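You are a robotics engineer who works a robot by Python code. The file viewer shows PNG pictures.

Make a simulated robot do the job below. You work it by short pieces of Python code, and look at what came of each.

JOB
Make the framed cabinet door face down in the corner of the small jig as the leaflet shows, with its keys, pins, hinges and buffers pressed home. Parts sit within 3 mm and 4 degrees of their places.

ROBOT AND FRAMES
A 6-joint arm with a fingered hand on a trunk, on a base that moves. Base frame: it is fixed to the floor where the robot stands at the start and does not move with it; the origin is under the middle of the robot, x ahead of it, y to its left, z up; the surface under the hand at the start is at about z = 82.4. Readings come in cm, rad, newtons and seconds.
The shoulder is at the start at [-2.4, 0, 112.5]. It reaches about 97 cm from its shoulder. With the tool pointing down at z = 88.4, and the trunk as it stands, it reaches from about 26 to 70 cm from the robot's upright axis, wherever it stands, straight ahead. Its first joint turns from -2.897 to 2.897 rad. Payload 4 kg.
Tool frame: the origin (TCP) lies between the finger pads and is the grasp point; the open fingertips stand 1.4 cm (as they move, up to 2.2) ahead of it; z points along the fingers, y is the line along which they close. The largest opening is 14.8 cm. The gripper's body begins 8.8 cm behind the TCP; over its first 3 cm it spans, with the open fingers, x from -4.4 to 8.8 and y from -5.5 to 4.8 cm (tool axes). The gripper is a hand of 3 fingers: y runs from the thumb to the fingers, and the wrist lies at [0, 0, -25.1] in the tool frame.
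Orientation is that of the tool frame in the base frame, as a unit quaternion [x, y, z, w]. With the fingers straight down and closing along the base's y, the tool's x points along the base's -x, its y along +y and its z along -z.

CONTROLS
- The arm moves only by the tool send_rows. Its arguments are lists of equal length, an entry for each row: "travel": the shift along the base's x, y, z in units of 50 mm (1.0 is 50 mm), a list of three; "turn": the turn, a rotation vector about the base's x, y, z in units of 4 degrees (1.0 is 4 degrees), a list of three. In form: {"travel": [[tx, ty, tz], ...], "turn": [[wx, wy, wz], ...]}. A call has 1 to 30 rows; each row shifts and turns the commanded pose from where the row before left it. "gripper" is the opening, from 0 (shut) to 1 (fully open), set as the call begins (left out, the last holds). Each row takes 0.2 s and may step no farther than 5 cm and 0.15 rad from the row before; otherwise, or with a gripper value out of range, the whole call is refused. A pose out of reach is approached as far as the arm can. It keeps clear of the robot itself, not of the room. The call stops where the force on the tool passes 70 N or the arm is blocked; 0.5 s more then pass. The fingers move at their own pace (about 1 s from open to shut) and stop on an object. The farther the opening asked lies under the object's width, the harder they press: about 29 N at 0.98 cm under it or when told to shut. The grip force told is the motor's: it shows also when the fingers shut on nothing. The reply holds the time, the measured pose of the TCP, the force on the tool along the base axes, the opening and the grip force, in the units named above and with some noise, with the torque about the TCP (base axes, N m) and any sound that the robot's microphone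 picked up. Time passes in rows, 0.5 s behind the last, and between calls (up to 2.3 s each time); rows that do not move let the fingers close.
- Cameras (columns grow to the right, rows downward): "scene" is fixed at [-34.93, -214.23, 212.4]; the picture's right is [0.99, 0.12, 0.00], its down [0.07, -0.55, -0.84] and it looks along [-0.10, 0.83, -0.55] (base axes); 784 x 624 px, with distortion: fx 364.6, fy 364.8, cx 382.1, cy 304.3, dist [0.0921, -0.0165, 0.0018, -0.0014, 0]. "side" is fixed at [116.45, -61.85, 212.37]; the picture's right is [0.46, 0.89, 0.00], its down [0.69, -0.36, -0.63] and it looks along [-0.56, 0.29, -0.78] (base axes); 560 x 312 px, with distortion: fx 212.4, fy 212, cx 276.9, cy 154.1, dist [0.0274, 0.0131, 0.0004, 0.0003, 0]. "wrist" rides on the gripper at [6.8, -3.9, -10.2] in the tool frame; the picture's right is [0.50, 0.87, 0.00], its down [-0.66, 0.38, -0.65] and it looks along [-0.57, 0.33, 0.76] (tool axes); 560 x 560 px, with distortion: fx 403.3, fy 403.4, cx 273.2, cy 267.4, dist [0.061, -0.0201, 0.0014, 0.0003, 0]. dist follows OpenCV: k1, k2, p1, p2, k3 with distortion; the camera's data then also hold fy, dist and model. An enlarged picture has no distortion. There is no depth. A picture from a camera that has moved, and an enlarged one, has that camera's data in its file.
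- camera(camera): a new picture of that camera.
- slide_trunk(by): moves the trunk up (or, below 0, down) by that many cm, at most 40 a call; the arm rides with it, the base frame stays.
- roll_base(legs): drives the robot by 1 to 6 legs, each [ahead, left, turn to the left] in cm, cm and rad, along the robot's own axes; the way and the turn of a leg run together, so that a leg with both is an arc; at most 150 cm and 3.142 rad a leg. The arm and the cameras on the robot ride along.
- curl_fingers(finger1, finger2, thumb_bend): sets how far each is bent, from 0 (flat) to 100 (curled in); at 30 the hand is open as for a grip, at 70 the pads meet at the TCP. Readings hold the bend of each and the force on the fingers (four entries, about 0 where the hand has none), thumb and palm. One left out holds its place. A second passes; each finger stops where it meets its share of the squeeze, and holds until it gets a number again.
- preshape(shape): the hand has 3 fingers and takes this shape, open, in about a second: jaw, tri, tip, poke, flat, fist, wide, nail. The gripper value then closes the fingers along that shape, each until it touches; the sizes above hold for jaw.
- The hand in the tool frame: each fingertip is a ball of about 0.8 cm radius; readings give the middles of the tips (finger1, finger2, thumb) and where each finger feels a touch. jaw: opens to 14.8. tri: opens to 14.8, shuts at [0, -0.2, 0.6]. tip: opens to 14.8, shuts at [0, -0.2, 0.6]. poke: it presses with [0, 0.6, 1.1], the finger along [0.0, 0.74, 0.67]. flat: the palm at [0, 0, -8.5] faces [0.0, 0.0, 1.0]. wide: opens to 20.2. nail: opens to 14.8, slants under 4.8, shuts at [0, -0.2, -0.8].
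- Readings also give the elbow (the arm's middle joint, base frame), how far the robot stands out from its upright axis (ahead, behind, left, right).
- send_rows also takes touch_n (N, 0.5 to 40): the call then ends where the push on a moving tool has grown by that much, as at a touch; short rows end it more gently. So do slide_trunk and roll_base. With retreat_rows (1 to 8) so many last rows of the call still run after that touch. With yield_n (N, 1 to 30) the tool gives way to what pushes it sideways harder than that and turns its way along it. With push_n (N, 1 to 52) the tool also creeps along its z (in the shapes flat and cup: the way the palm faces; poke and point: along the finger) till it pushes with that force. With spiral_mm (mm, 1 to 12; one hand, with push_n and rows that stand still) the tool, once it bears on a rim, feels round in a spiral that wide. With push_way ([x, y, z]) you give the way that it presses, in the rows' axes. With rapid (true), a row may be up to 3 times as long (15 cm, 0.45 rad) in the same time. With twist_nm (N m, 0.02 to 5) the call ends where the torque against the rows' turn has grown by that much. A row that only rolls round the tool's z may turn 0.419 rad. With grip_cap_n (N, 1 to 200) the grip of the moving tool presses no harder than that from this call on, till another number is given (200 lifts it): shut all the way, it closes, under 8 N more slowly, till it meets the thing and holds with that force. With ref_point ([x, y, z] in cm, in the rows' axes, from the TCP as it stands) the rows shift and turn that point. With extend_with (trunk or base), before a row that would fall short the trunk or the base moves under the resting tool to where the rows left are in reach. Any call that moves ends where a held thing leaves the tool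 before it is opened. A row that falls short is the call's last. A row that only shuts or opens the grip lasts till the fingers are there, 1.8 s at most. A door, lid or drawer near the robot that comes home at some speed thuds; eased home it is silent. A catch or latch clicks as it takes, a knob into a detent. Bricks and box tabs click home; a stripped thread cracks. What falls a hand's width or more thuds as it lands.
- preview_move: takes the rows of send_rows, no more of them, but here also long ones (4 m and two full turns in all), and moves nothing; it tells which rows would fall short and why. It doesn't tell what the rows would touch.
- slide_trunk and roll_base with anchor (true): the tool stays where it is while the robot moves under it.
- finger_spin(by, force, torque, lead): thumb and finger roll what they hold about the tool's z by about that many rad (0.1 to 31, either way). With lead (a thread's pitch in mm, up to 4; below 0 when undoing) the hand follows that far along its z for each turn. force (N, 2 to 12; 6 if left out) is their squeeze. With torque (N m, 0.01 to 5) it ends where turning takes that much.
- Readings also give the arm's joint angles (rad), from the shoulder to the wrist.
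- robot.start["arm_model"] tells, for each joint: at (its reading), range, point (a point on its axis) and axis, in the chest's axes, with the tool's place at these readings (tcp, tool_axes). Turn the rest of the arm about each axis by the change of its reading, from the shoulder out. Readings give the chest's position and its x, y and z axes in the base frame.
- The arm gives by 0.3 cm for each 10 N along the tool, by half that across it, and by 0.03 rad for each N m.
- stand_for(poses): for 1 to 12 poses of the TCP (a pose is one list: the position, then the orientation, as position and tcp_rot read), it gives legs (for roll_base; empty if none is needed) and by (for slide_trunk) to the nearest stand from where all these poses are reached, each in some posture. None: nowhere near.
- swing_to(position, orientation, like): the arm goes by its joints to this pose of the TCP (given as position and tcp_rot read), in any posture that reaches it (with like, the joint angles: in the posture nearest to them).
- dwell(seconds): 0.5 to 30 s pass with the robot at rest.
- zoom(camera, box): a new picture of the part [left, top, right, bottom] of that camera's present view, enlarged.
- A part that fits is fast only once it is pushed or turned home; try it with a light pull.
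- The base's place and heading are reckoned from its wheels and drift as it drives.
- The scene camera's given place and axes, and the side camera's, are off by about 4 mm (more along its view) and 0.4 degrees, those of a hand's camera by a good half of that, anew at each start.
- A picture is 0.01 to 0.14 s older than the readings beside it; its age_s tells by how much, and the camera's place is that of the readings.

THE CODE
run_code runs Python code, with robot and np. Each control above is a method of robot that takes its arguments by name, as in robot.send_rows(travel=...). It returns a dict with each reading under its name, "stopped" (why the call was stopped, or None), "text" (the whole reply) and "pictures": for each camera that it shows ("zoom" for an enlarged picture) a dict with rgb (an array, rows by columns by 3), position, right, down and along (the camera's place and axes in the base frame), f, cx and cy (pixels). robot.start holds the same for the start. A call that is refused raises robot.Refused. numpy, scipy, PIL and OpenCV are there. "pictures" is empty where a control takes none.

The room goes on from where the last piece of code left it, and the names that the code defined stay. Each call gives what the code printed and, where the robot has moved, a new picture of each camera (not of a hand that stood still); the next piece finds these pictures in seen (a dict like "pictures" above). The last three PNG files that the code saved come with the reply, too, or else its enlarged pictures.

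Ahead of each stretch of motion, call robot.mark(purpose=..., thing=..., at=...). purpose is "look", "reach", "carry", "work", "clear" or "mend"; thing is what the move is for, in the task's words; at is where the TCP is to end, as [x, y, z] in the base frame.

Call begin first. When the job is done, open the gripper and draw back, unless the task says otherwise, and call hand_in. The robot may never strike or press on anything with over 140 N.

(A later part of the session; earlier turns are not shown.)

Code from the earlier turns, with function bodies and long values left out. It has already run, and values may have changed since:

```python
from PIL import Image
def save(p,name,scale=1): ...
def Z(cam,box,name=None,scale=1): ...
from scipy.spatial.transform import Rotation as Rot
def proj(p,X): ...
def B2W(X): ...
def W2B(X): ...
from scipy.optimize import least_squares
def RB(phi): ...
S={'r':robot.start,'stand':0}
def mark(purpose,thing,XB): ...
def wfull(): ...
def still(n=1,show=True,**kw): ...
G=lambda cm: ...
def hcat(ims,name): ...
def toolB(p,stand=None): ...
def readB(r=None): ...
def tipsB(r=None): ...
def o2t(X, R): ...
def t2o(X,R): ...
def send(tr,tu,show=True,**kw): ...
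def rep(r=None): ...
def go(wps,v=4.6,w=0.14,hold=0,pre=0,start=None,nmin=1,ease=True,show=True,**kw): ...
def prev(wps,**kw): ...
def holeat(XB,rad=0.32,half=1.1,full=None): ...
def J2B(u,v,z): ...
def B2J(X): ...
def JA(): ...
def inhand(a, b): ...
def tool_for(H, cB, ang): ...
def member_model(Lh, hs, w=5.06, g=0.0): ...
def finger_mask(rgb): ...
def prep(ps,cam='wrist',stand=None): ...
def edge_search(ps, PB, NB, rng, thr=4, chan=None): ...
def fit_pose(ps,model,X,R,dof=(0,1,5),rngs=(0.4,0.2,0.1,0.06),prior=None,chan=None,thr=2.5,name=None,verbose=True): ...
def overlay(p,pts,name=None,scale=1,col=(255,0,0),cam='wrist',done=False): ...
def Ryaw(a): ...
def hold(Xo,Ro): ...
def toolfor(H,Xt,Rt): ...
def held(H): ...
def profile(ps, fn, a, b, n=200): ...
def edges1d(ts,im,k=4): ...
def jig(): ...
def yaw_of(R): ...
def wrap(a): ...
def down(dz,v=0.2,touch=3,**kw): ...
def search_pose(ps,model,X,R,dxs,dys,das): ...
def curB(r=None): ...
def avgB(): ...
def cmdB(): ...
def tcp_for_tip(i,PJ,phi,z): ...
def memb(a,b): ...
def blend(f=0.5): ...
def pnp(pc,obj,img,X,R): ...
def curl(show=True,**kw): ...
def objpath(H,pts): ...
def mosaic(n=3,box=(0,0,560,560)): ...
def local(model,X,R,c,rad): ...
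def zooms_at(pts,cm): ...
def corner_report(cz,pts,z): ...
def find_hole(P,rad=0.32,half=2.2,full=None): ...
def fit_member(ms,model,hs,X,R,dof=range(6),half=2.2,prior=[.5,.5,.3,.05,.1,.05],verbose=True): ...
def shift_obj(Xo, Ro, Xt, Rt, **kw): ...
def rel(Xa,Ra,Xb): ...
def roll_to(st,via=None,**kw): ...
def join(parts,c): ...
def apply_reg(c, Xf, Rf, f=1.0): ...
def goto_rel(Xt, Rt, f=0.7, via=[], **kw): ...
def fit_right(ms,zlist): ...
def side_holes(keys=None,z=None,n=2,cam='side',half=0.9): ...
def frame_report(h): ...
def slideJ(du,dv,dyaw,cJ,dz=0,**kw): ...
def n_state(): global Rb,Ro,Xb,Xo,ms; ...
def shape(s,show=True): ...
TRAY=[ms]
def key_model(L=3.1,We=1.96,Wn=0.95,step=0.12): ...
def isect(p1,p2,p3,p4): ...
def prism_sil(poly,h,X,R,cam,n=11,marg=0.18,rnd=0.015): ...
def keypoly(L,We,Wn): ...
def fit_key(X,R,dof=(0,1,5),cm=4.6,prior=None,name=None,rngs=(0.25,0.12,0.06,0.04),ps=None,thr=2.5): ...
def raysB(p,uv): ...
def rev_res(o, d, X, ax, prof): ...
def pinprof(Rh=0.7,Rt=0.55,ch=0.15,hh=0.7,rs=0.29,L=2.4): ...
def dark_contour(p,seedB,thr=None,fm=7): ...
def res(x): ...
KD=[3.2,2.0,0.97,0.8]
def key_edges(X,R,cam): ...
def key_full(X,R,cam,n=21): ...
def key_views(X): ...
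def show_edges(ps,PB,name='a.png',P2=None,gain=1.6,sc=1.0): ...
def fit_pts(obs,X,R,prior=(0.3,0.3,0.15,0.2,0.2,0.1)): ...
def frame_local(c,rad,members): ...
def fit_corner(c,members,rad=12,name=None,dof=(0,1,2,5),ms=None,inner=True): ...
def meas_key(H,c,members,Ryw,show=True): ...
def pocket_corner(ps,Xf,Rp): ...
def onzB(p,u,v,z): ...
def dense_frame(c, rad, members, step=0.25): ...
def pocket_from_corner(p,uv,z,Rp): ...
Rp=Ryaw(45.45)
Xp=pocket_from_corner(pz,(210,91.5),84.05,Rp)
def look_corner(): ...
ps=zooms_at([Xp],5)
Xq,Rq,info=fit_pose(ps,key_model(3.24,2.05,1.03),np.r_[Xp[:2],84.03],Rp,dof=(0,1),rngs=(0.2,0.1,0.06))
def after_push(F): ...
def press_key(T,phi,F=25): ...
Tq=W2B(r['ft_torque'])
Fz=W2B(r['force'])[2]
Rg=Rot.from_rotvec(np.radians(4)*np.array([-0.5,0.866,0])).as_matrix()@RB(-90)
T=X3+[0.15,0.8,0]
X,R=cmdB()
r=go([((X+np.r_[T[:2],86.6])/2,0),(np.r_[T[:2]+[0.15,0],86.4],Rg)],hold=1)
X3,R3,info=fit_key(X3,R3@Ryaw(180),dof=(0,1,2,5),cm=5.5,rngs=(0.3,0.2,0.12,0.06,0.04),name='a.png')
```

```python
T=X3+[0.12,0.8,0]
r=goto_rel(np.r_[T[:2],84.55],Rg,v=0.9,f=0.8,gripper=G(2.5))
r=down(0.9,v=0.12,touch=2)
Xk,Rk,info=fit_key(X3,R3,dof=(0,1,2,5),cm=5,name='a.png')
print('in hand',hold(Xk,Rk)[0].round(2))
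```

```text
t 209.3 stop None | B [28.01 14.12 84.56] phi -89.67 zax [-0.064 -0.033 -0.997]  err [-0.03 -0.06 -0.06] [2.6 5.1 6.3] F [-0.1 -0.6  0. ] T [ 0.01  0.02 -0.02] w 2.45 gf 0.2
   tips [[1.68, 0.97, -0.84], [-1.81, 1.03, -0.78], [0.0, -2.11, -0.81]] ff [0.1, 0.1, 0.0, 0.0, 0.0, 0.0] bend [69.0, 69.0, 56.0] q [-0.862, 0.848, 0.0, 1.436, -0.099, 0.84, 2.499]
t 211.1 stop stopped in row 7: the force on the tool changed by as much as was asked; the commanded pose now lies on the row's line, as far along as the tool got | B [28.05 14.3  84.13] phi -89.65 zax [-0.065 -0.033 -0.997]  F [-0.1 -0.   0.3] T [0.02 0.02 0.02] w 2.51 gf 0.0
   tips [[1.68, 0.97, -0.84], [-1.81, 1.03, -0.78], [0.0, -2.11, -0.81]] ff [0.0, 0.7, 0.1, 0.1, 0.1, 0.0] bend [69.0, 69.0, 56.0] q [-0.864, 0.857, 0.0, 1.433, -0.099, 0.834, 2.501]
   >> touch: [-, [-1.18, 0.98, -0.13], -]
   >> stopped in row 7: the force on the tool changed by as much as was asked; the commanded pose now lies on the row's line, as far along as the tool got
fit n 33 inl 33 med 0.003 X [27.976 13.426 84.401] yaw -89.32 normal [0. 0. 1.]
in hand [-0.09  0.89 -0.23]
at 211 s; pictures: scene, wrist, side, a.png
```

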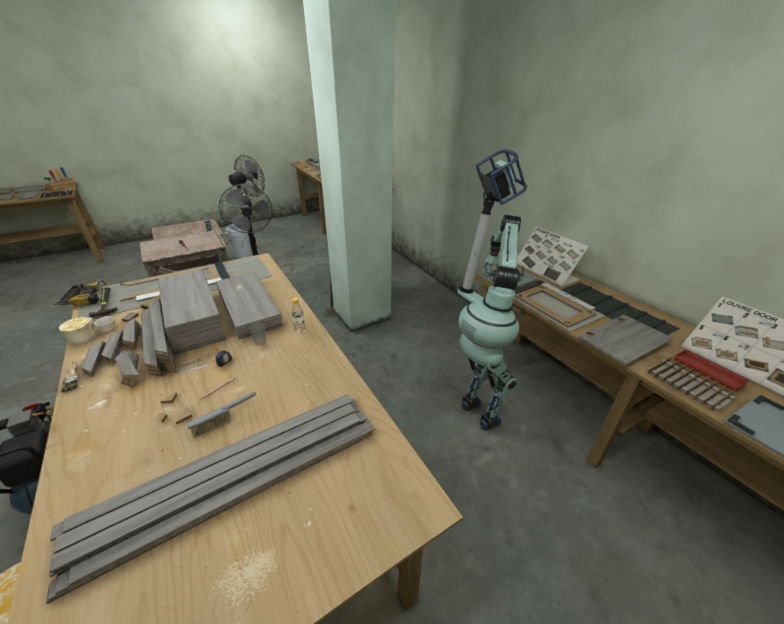

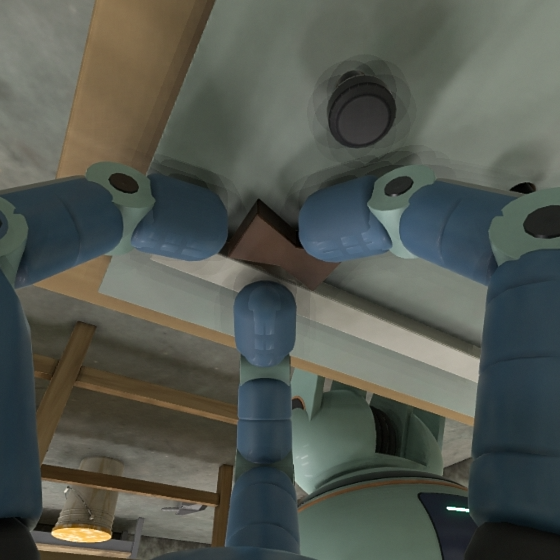

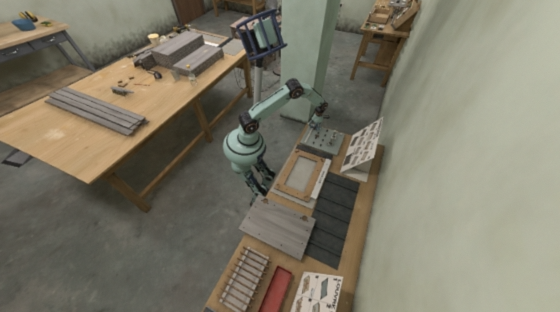

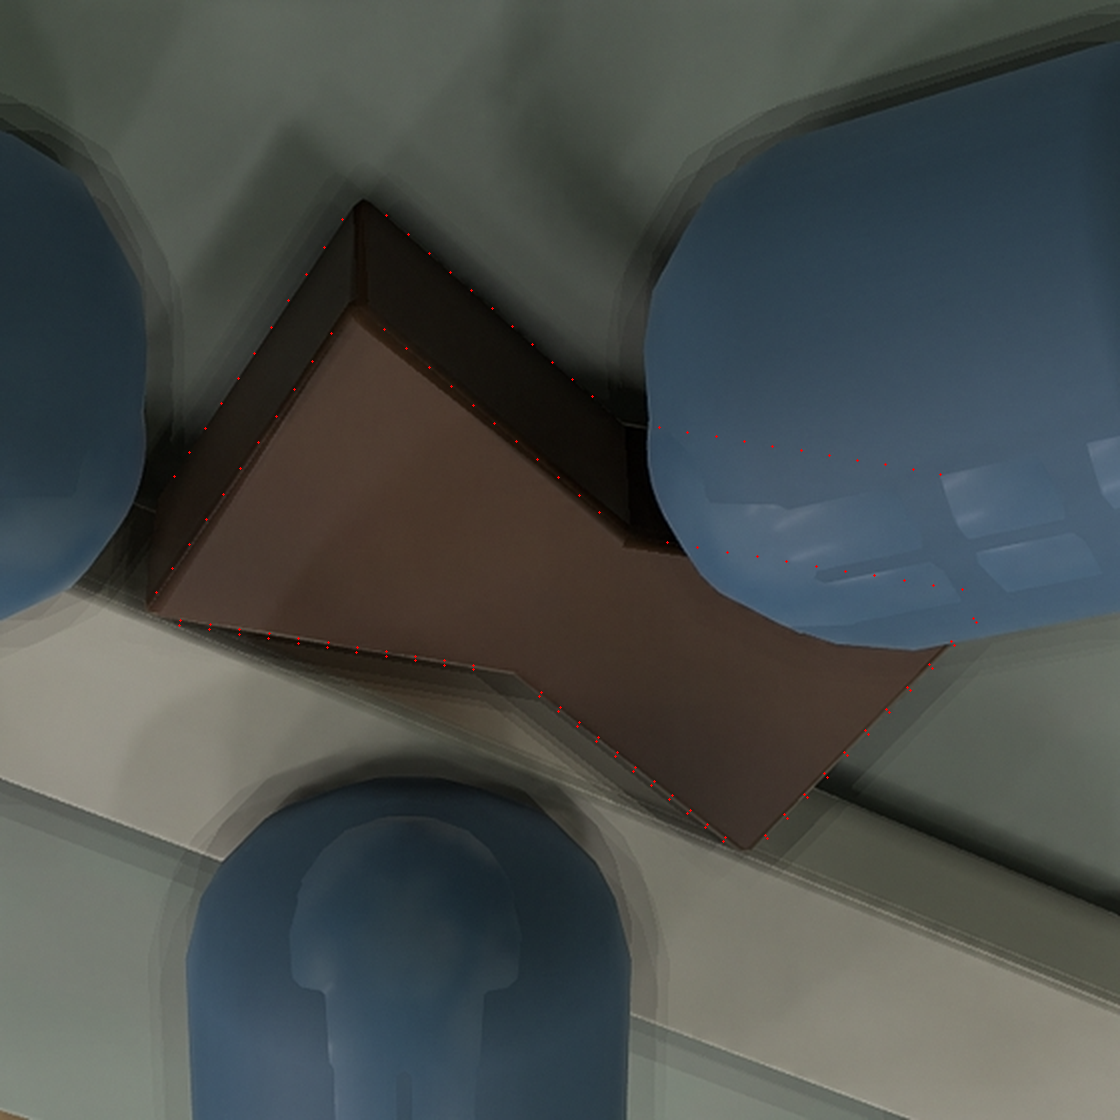

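```python
r=still(7,gripper=0,grip_cap_n=6,push_n=3)
Xk2,Rk2,info=fit_key(Xk,Rk,dof=(0,1,2,5),cm=5,name='a.png',prior=[.3,.3,.1,.1,.1,.1])
print('in hand',hold(Xk2,Rk2)[0].round(2))
```

```text
t 213.5 stop None | B [28.06 14.29 84.14] phi -89.65 zax [-0.065 -0.033 -0.997]  F [ 0.  -0.5  3.1] T [0.   0.   0.02] w 1.11 gf 5.8
   tips [[1.15, 0.68, -0.77], [-1.16, 0.61, -0.89], [0.03, -1.32, -0.82]] ff [6.2, 6.9, 0.1, 0.1, 4.9, 0.0] bend [72.0, 72.0, 61.0] q [-0.862, 0.857, 0.0, 1.435, -0.099, 0.834, 2.501]
   >> mean force: [0.18, 0.2, 2.45]
   >> touch: [[0.67, 0.84, -0.03], [-0.64, 0.63, -0.07], [0.13, -0.84, -0.15]]
fit n 18 inl 18 med 0.002 X [28.145 13.485 84.621] yaw -89.46 normal [0. 0. 1.]
in hand [ 0.05  0.82 -0.46]
at 214 s; pictures: scene, wrist, side, a.png
```

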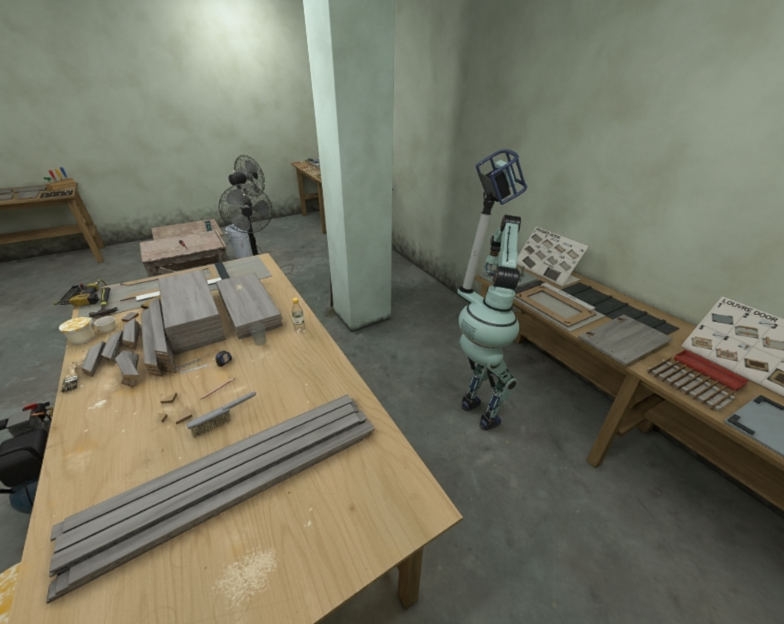

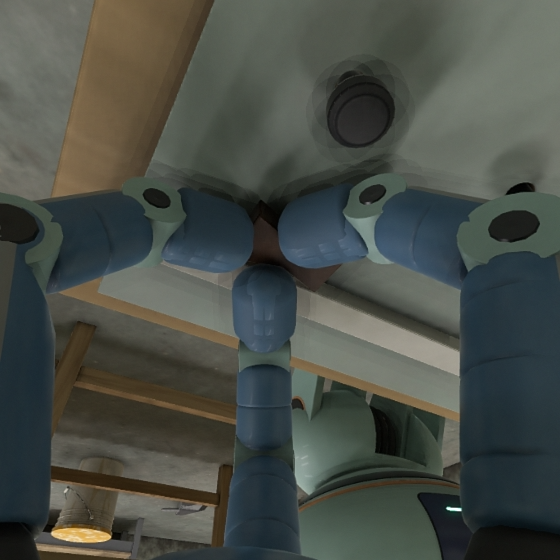

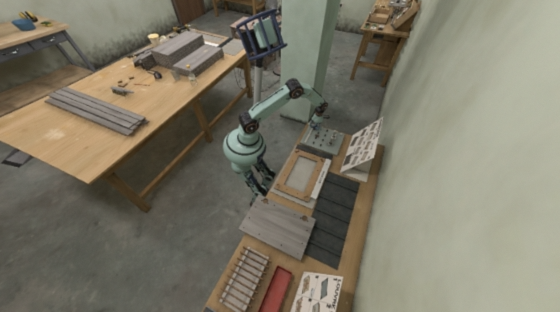

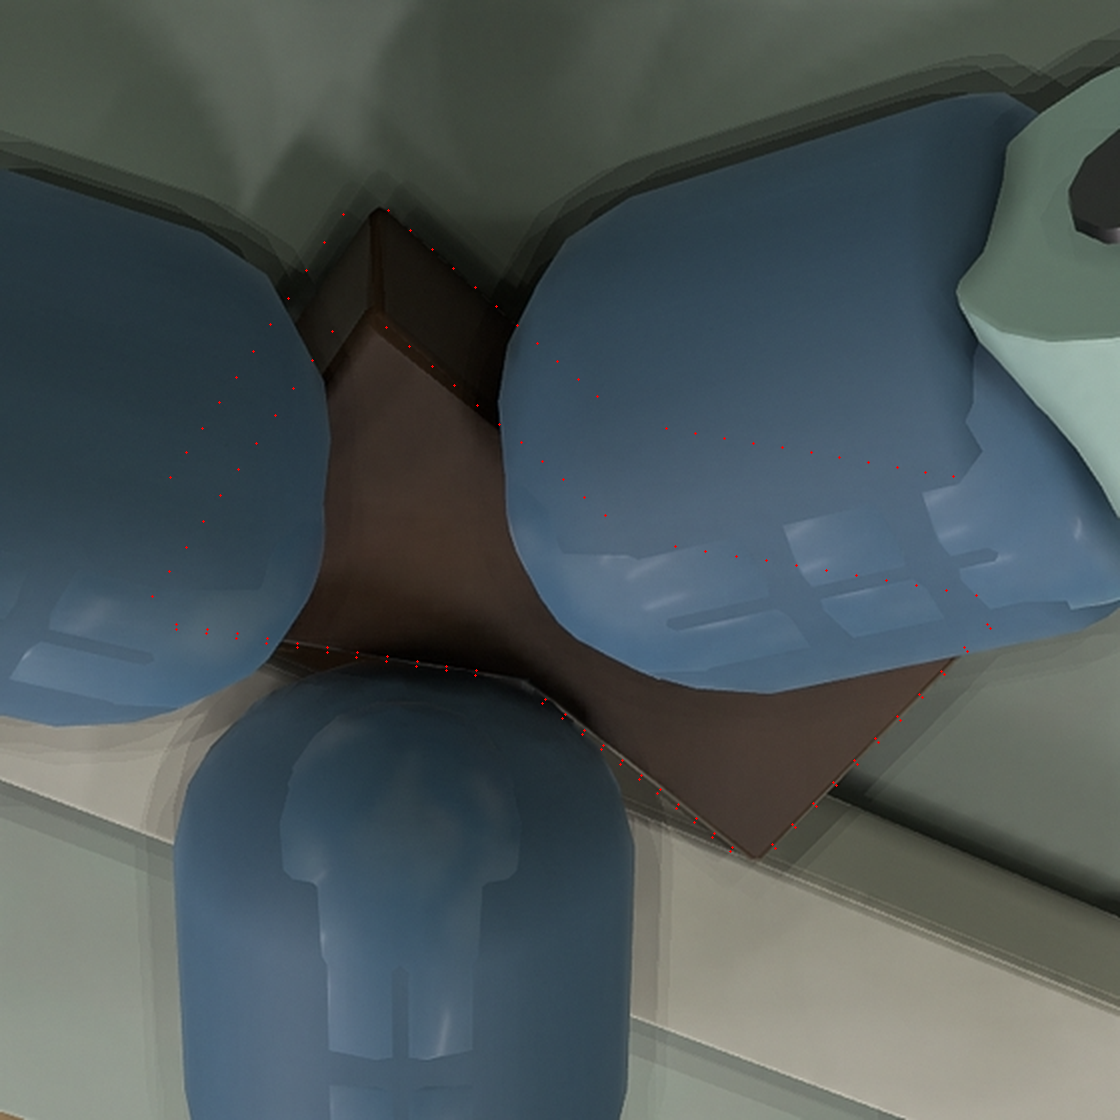

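```python
HK=hold(Xk+np.array([0.03,-0.03,0]),Rk)
Pc=J2B(22.6,37.08,84.02); Ryw=Ryaw(-45+JA())
Xt,Rt=toolfor(HK,Pc+[0,0,0.8+0.6],Ryw)
mark('carry','key',Xt-[0,0,0.9])
X,R=cmdB()
r=go([(X+[0,0,0.9],R)],v=0.45,ease=False)
assert min(r['finger forces'][0],r['finger forces'][1],r['finger forces'][4])>0.8
Rm=lambda f: Rot.from_rotvec(f*Rot.from_matrix(Rt@R.T).as_rotvec()).as_matrix()@R
r=go([(X+[0,-1,2.4],Rm(0.02)),([29.5,-30,86.5],Rm(0.65)),(Xt+[0.5,2,0.9],Rm(0.97)),(Xt,Rt)],v=[1.2,4,4,1.3],hold=1)
X2,R2,Xf,Rp=meas_key(HK,Pc,'RN',Ryw); H2=hold(X2,R2)
```

```text
t 214.2 stop None | B [28.07 14.38 84.88] phi -89.67 zax [-0.063 -0.034 -0.997]  err [ 0.02  0.15 -0.14] [-0.9 -2.3 -0.3] F [ 1.1 -0.7 -0.1] T [ 0.   -0.01 -0.02] w 1.06 gf 4.3
   tips [[1.24, 0.59, -0.71], [-1.23, 0.6, -0.91], [-0.03, -1.28, -0.83]] ff [5.3, 3.8, 0.0, 0.1, 2.3, 0.0] bend [72.0, 72.0, 61.0] q [-0.866, 0.845, 0.0, 1.438, -0.099, 0.843, 2.503]
   >> touch: [[0.56, 0.78, -0.02], [-0.55, 0.78, -0.15], [-0.02, -0.86, -0.02]]
t 218.7 stop None | B [ 24.11 -50.87  85.17] phi -45.17 zax [-0.021 -0.066 -0.998]  err [-0.14 -0.06  0.01] [ 2.8 -2.6 -2.3] F [-0.4  0.1 -0.2] T [ 0.03 -0.03  0.03] w 1.09 gf 4.1
   tips [[1.24, 0.59, -0.71], [-1.15, 0.64, -0.85], [-0.03, -1.28, -0.83]] ff [4.2, 4.2, 0.1, 0.1, 1.7, 0.0] bend [72.0, 72.0, 61.0] q [0.525, 0.469, 0.0, 2.234, -0.005, 0.307, 0.279]
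   >> touch: [[0.63, 0.76, -0.12], [-0.55, 0.86, -0.12], [-0.06, -0.81, -0.05]]
fit n 44 inl 44 med 0.001 X [ 24.66  -51.614  85.429] yaw -43.78 normal [-0.0174  0.1053  0.9943]
fit n 16 inl 16 med 0.002 X [ 24.715 -51.133  84.178] yaw -0.02 normal [0. 0. 1.]
key foot rel. pocket [ 0.369 -0.431  0.456] rot [-3.6 -4.9  0.8] in hand [-0.14  0.93 -0.22]
at 219 s; pictures: scene, wrist, side, a.png
```

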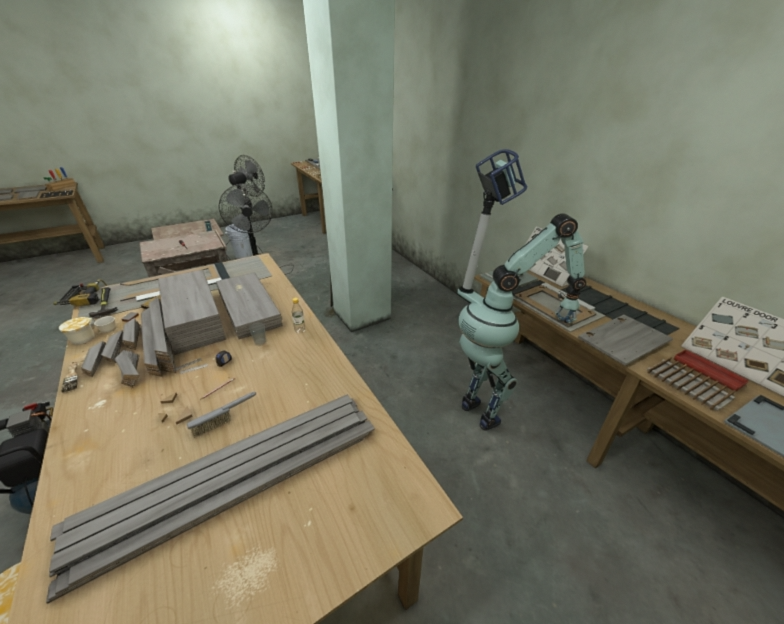

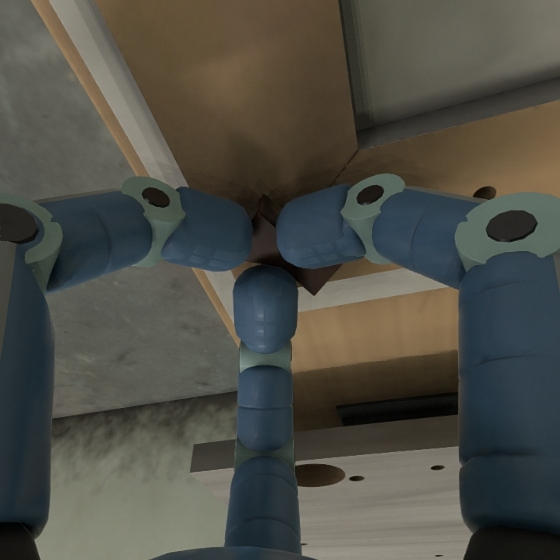

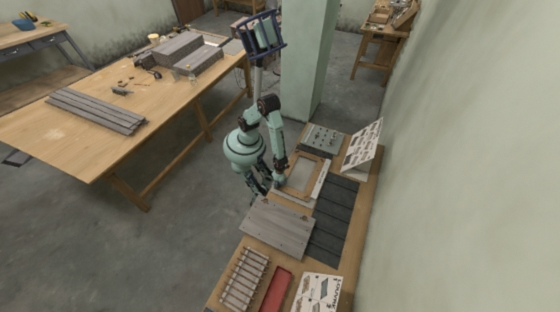

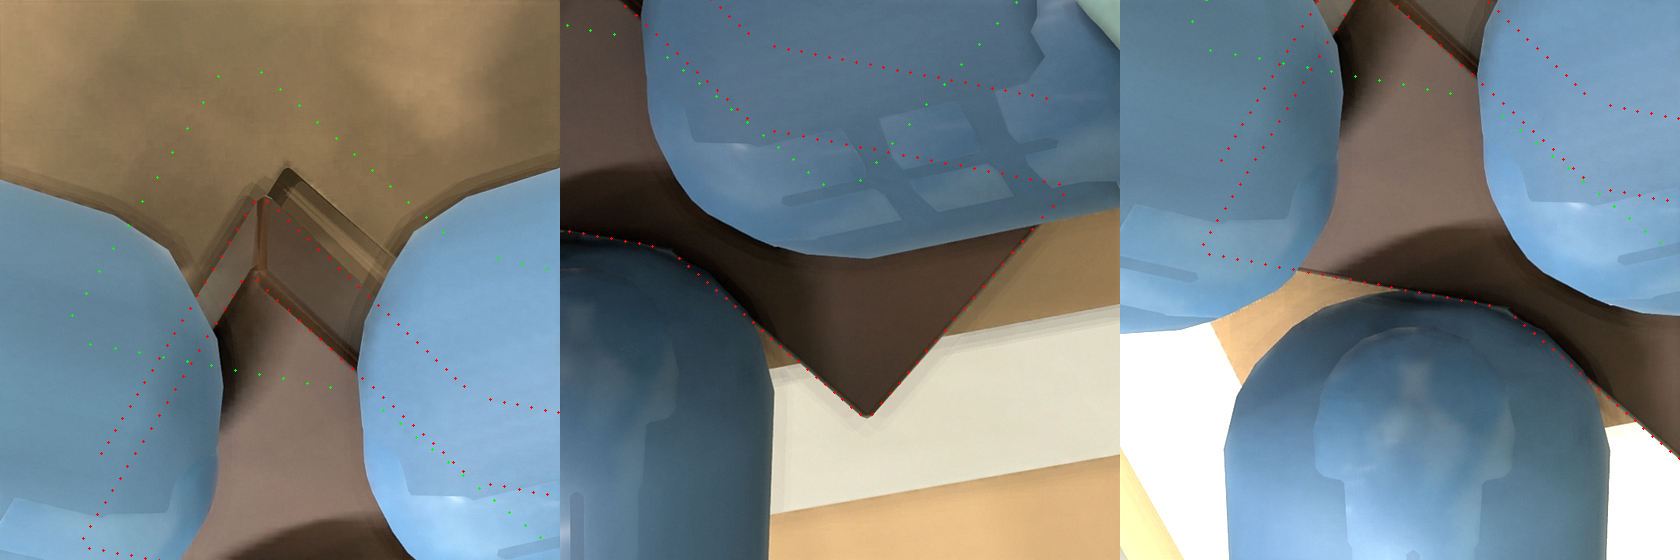

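```python
pz=prep([Z('wrist',[225,180,295,250])])[0]; pb=prep([Z('wrist',[275,240,345,310])])[0]
Image.fromarray(np.clip(np.hstack([pz['rgb'],pb['rgb']])*2.4,0,255).astype(np.uint8)).resize((1680,840),Image.LANCZOS).save('a.png')
```

```text
at 219 s; pictures: a.png
```

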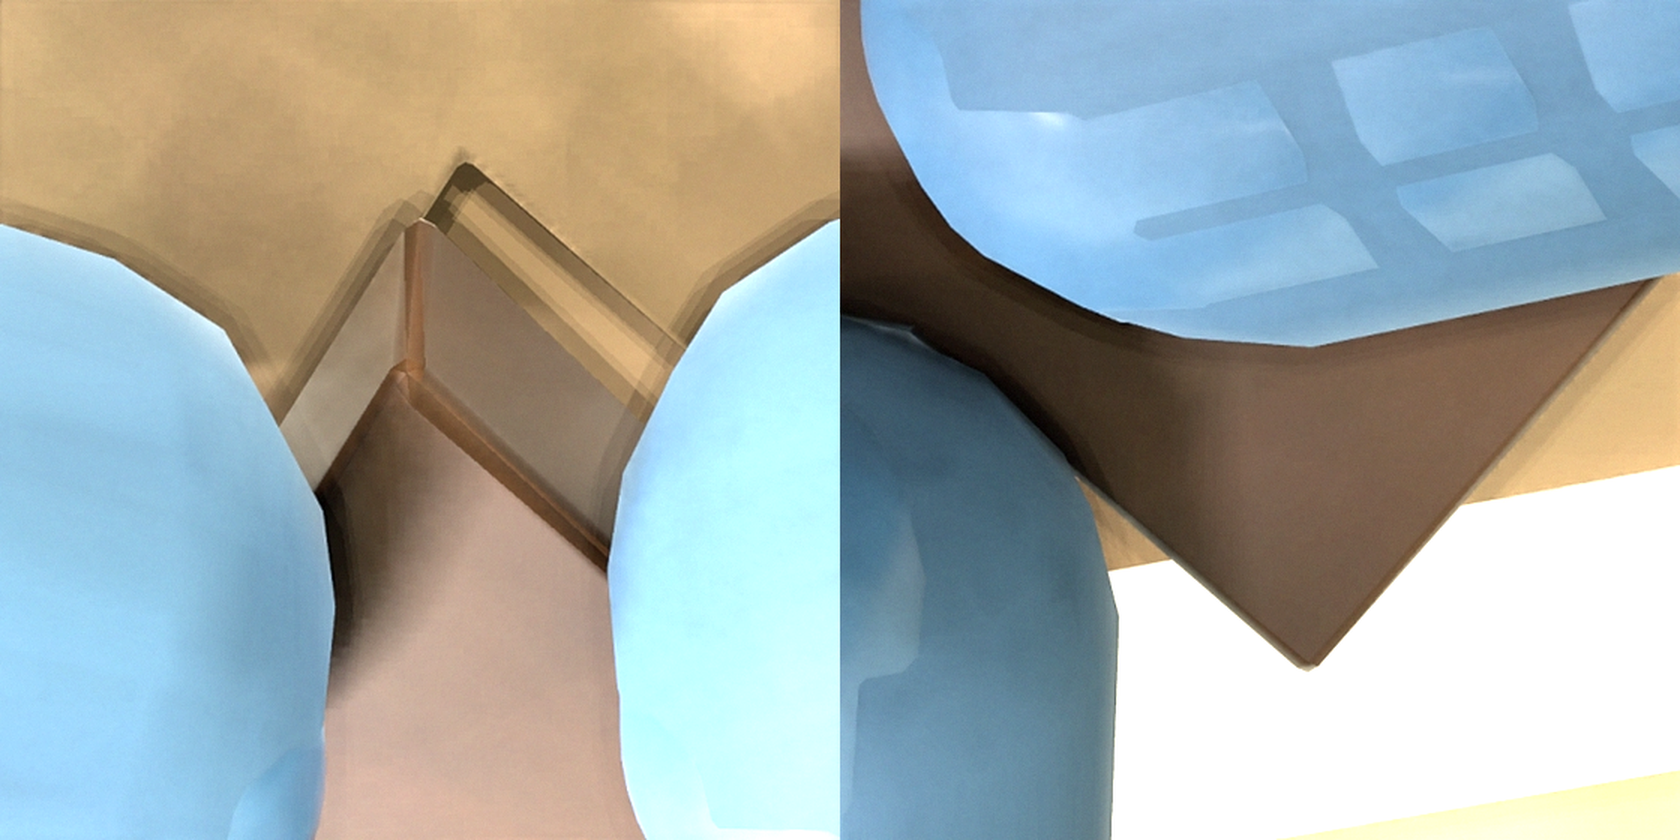

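```python
def fit_lines(L,X,R,prior=(0.3,0.3,0.12,0.1,0.1,0.1),sc=1.5):
    def ap(x): return X+x[:3],Rot.from_rotvec(x[3:]).as_matrix()@R
    def res(x):
        Xn,Rn=ap(x); e=[]
        for p,A,B_,uvs in L:
            a,b=proj(p,B2W(Xn+np.array([A,B_])@Rn.T)); t=(b-a)/np.linalg.norm(b-a)
            for uv in uvs: q=(np.array(uv)+0.5)/sc-0.5-a; e.append((q[0]*t[1]-q[1]*t[0])/1.5)
        return np.r_[e,x/np.array(prior)]
    s=least_squares(res,np.zeros(6)); print('res px',(s.fun[:-6]*1.5).round(1),'sd',np.sqrt(np.diag(np.linalg.inv(s.jac.T@s.jac))).round(3)); return ap(s.x)
def key_lines(pz,pb,fb,ft,eb,et,ff,fe):
    c=0.04; l,w,n=KD[0]/2,KD[1]/2,KD[2]/2
    return [(pz,(-l,w,-0.8+c),(0,n,-0.8+c),fb),(pz,(-l,w,-c),(0,n,-c),ft),(pz,(-l,w,-0.8+c),(-l,-w,-0.8+c),eb),(pz,(-l,w,-c),(-l,-w,-c),et),(pb,(l,-w,-c),(0,-n,-c),ff),(pb,(l,-w,-c),(l,w,-c),fe)]
L=key_lines(pz,pb,[(440,230),(635,415)],[(425,375),(608,545)],[(405,228),(280,420)],[(398,372),(317,485)],[(235,480),(460,665)],[(480,665),(810,285)])
X2,R2=fit_lines(L,*held(HK)); H2=hold(X2,R2); print(X2,yaw_of(R2),R2[:,2],H2[0])
Rp=Ryaw(-45+JA()); Xp=pocket_from_corner(pz,(464/1.5,153/1.5),84.03,Rp); b=X2-0.8*R2[:,2]
print(Xp,(Rp.T@(b-Xp)).round(3),np.degrees(Rot.from_matrix(Rp.T@R2).as_rotvec()).round(1))
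```

```text
res px [-0.4  0.8 -0.2  0.7  1.8 -0.9  2.  -2.9  3.5 -2.6 -0.7  0.8] sd [0.007 0.02  0.025 0.005 0.007 0.003]
[ 24.6990074  -51.56641957  85.48316165] -44.966694582873494 [0.02205636 0.10144013 0.99459711] [-0.08556042  0.92076737 -0.27776222]
[ 24.74339835 -51.94062273  84.03      ] [-0.25   0.165  0.657] [-5.  -3.2 -0.4]
at 219 s; pictures: none, as the robot has not moved
```

```python
Rt=Rp@Rot.from_rotvec(np.radians([-0.7,-1,0])).as_matrix()
r=shift_obj(b,R2,Xp+[0,0,0.2],Rt,v=0.2,w=0.04,hold=1)
pz=look_corner()
```

```text
t 220.3 stop None | B [ 24.24 -51.16  84.64] phi -44.71 zax [ 0.008  0.016 -1.   ]  err [-0.05 -0.01 -0.1 ] [ 4.8 -5.5 -0.9] F [ 0.6 -0.5  0.6] T [ 0.02 -0.03  0.03] w 1.09 gf 4.0
   tips [[1.24, 0.59, -0.71], [-1.15, 0.64, -0.85], [-0.03, -1.28, -0.83]] ff [4.1, 4.6, 0.1, 0.0, 1.5, 0.0] bend [72.0, 72.0, 61.0] q [0.585, 0.494, 0.0, 2.213, 0.278, 0.339, -0.058]
   >> touch: [[0.49, 0.79, -0.08], [-0.51, 0.73, -0.16], [0.02, -0.77, -0.15]]
at 220 s; pictures: scene, wrist, side, a.png
```

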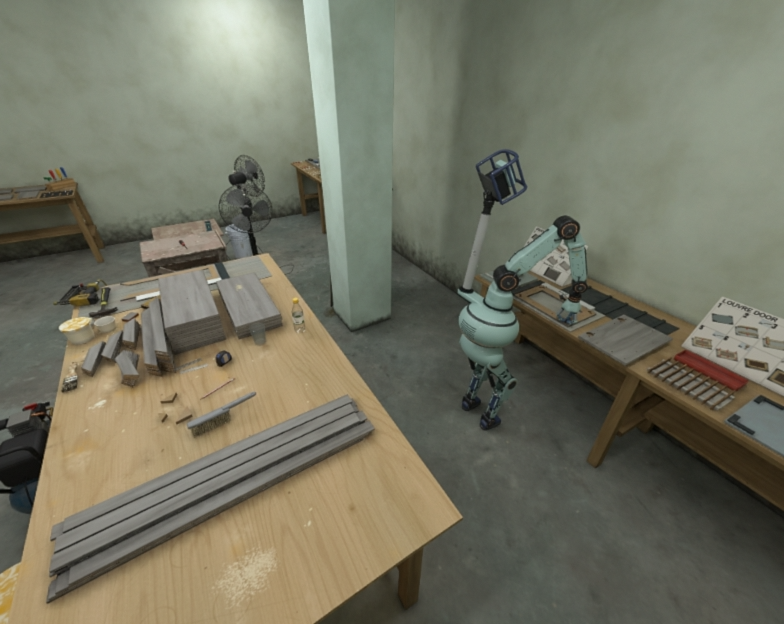

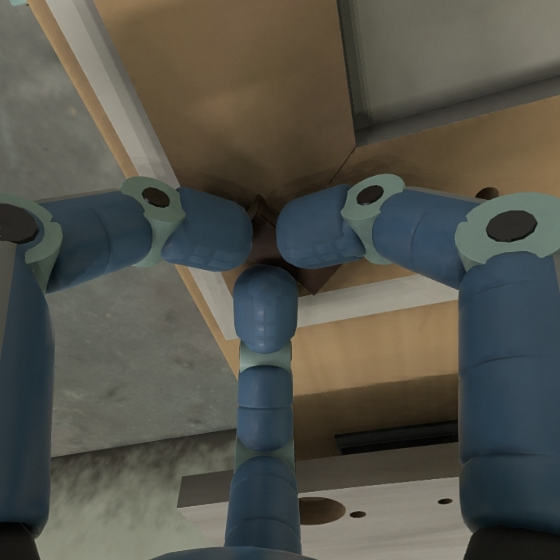

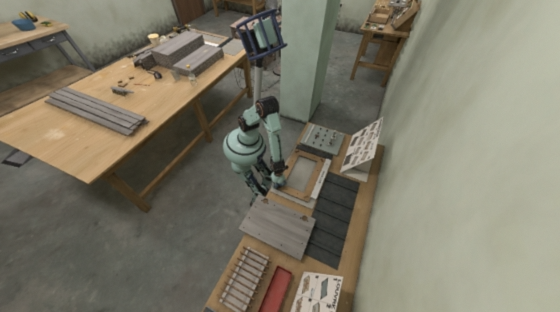

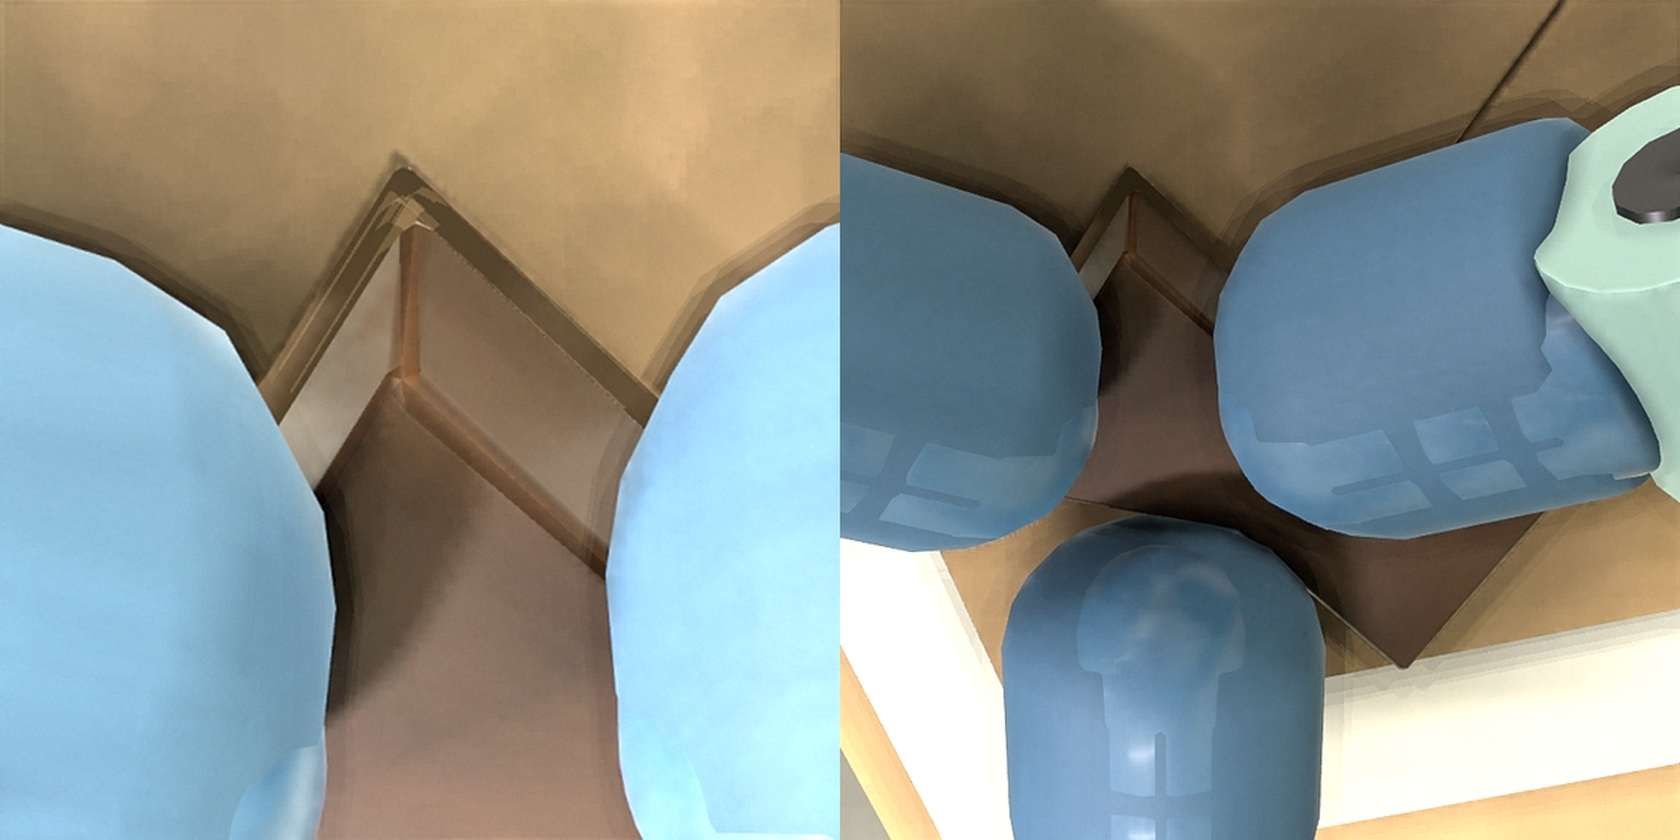

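```python
X,R=cmdB()
r=go([(X+Rp@np.array([-0.025,-0.05,-0.1]),R),(X+Rp@np.array([-0.025,-0.05,-0.6]),R)],v=0.1,ease=False,touch_n=2.5)
pz=look_corner()
```

```text
t 222.0 stop None | B [ 24.14 -51.16  84.05] phi -44.90 zax [ 0.008  0.015 -1.   ]  err [-0.09  0.01 -0.1 ] [ 3.9 -5.7 -4.1] F [ 0.  -0.5  0.5] T [-0.02  0.04 -0.02] w 1.1 gf 3.7
   tips [[1.24, 0.59, -0.71], [-1.15, 0.64, -0.85], [-0.03, -1.28, -0.83]] ff [4.4, 4.9, 0.0, 0.0, 1.5, 0.0] bend [72.0, 72.0, 61.0] q [0.585, 0.508, 0.0, 2.211, 0.288, 0.326, -0.07]
   >> touch: [[0.46, 0.8, -0.12], [-0.46, 0.78, -0.16], [0.04, -0.82, -0.07]]
at 222 s; pictures: scene, wrist, side, a.png
```

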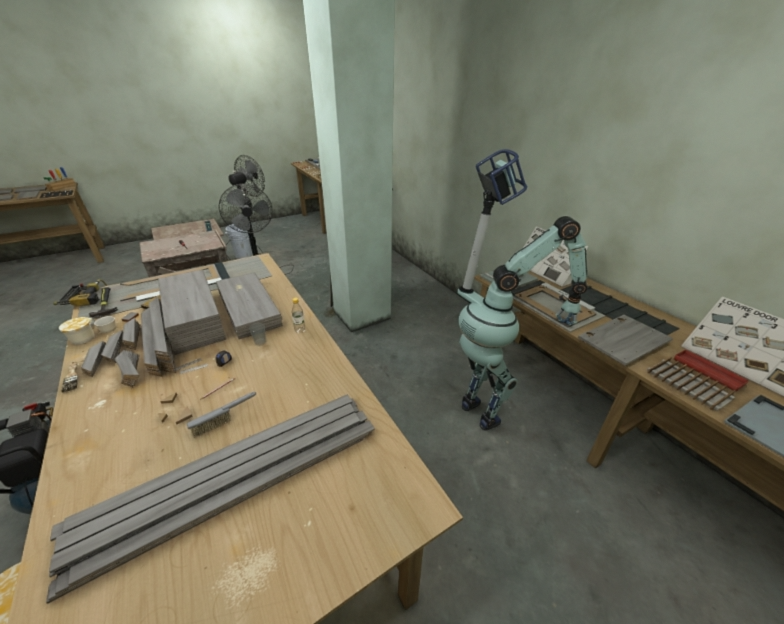

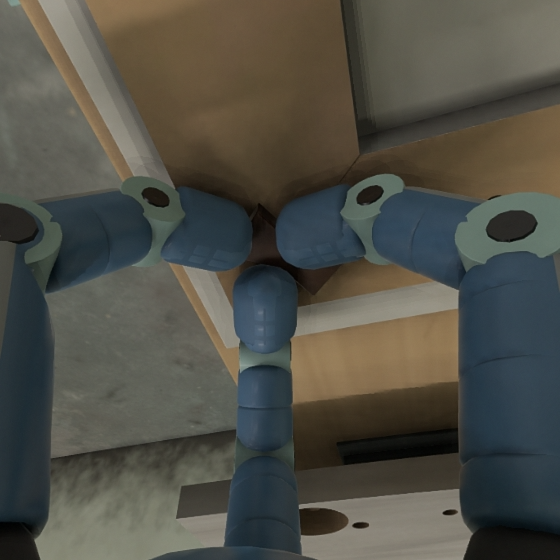

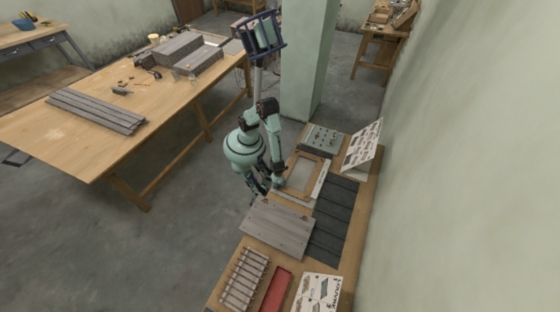

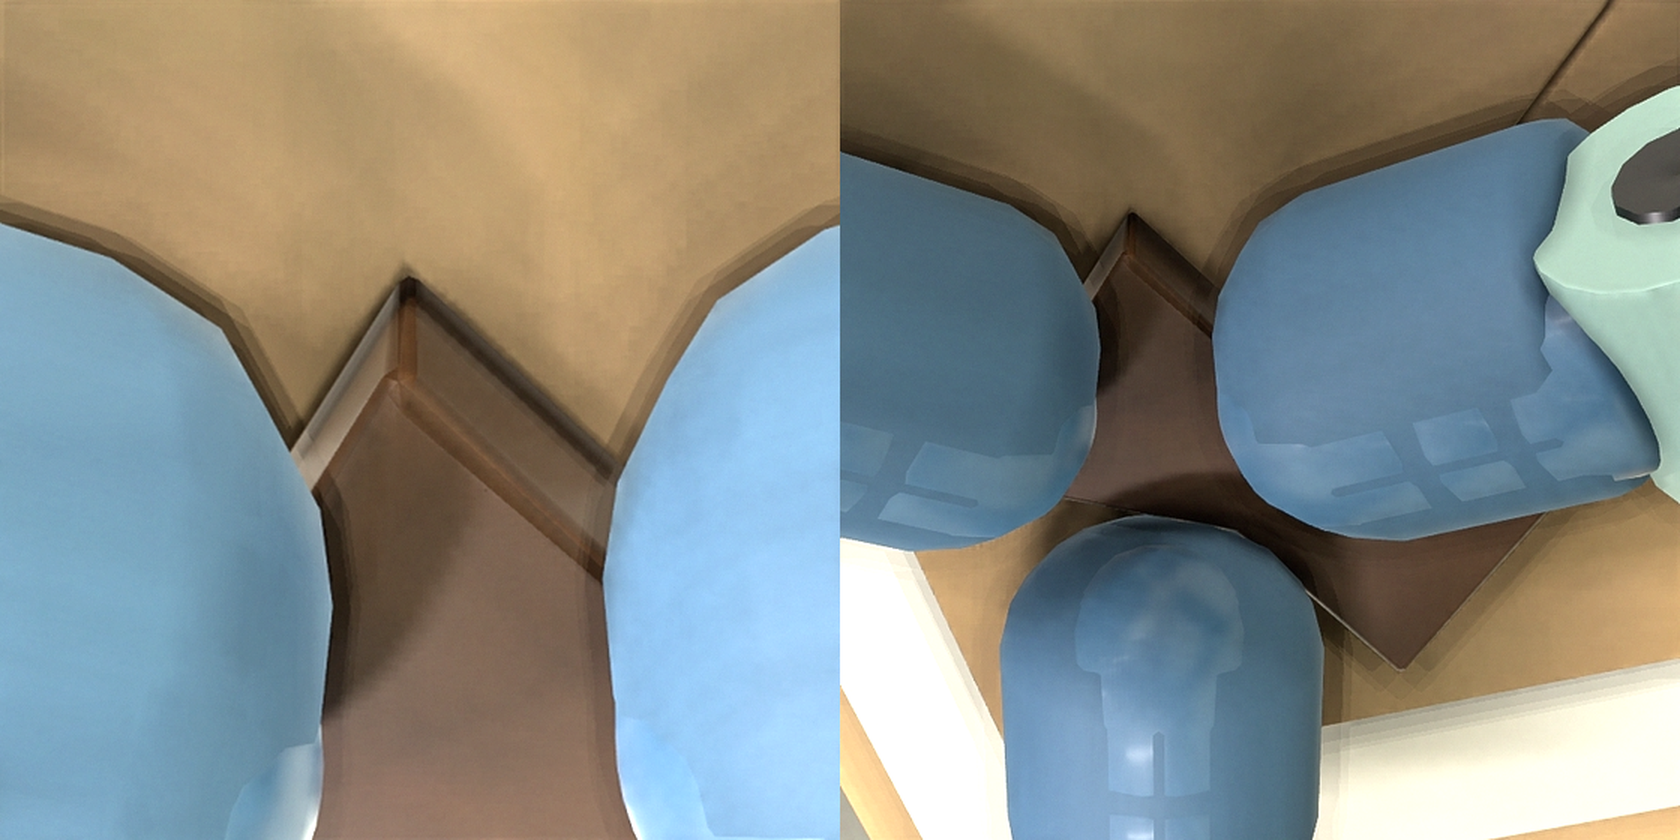

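```python
mark('work','key',Xp)
X,R=cmdB(); T=Xp-0.6*Rp[:,0]
r=go([(X+[0,0,0.25],R),(np.r_[X[:2]+0.25*Rp[:2,0],X[2]+0.85],-45)],v=[0.3,0.4],gripper=G(1.9),pre=1)
ps=zooms_at([Xp],5); save(np.clip(ps[0]['rgb']*1.7,0,255).astype(np.uint8),'a.png',1.5)
Xq,Rq,info=fit_pose(ps,key_model(3.24,2.05,1.03),np.r_[Xp[:2],84.0],Rp,dof=(0,1),rngs=(0.2,0.1,0.06))
PANV=[mosaic(3)]; p=Z('wrist',[170,300,470,560],'b.png',2)
```

```text
t 223.9 stop None | B [ 24.32 -51.33  84.78] phi -45.30 zax [ 0.005  0.009 -1.   ]  err [-0.09  0.02 -0.22] [ 9.4 -5.1 -5.2] F [0.2 0.2 0.2] T [-0.    0.01 -0.03] w 1.85 gf 0.1
   tips [[1.57, 0.91, -0.81], [-1.53, 0.84, -0.79], [-0.07, -1.72, -0.8]] ff [0.0, 0.1, 0.0, 0.0, 0.0, 0.1] bend [70.0, 70.0, 58.0] q [0.581, 0.489, 0.0, 2.21, 0.246, 0.342, -0.016]
fit n 28 inl 21 med 0.004 X [ 24.74  -51.919  84.   ] yaw -44.71 normal [0. 0. 1.]
at 224 s; pictures: scene, wrist, side, a.png, b.png
```

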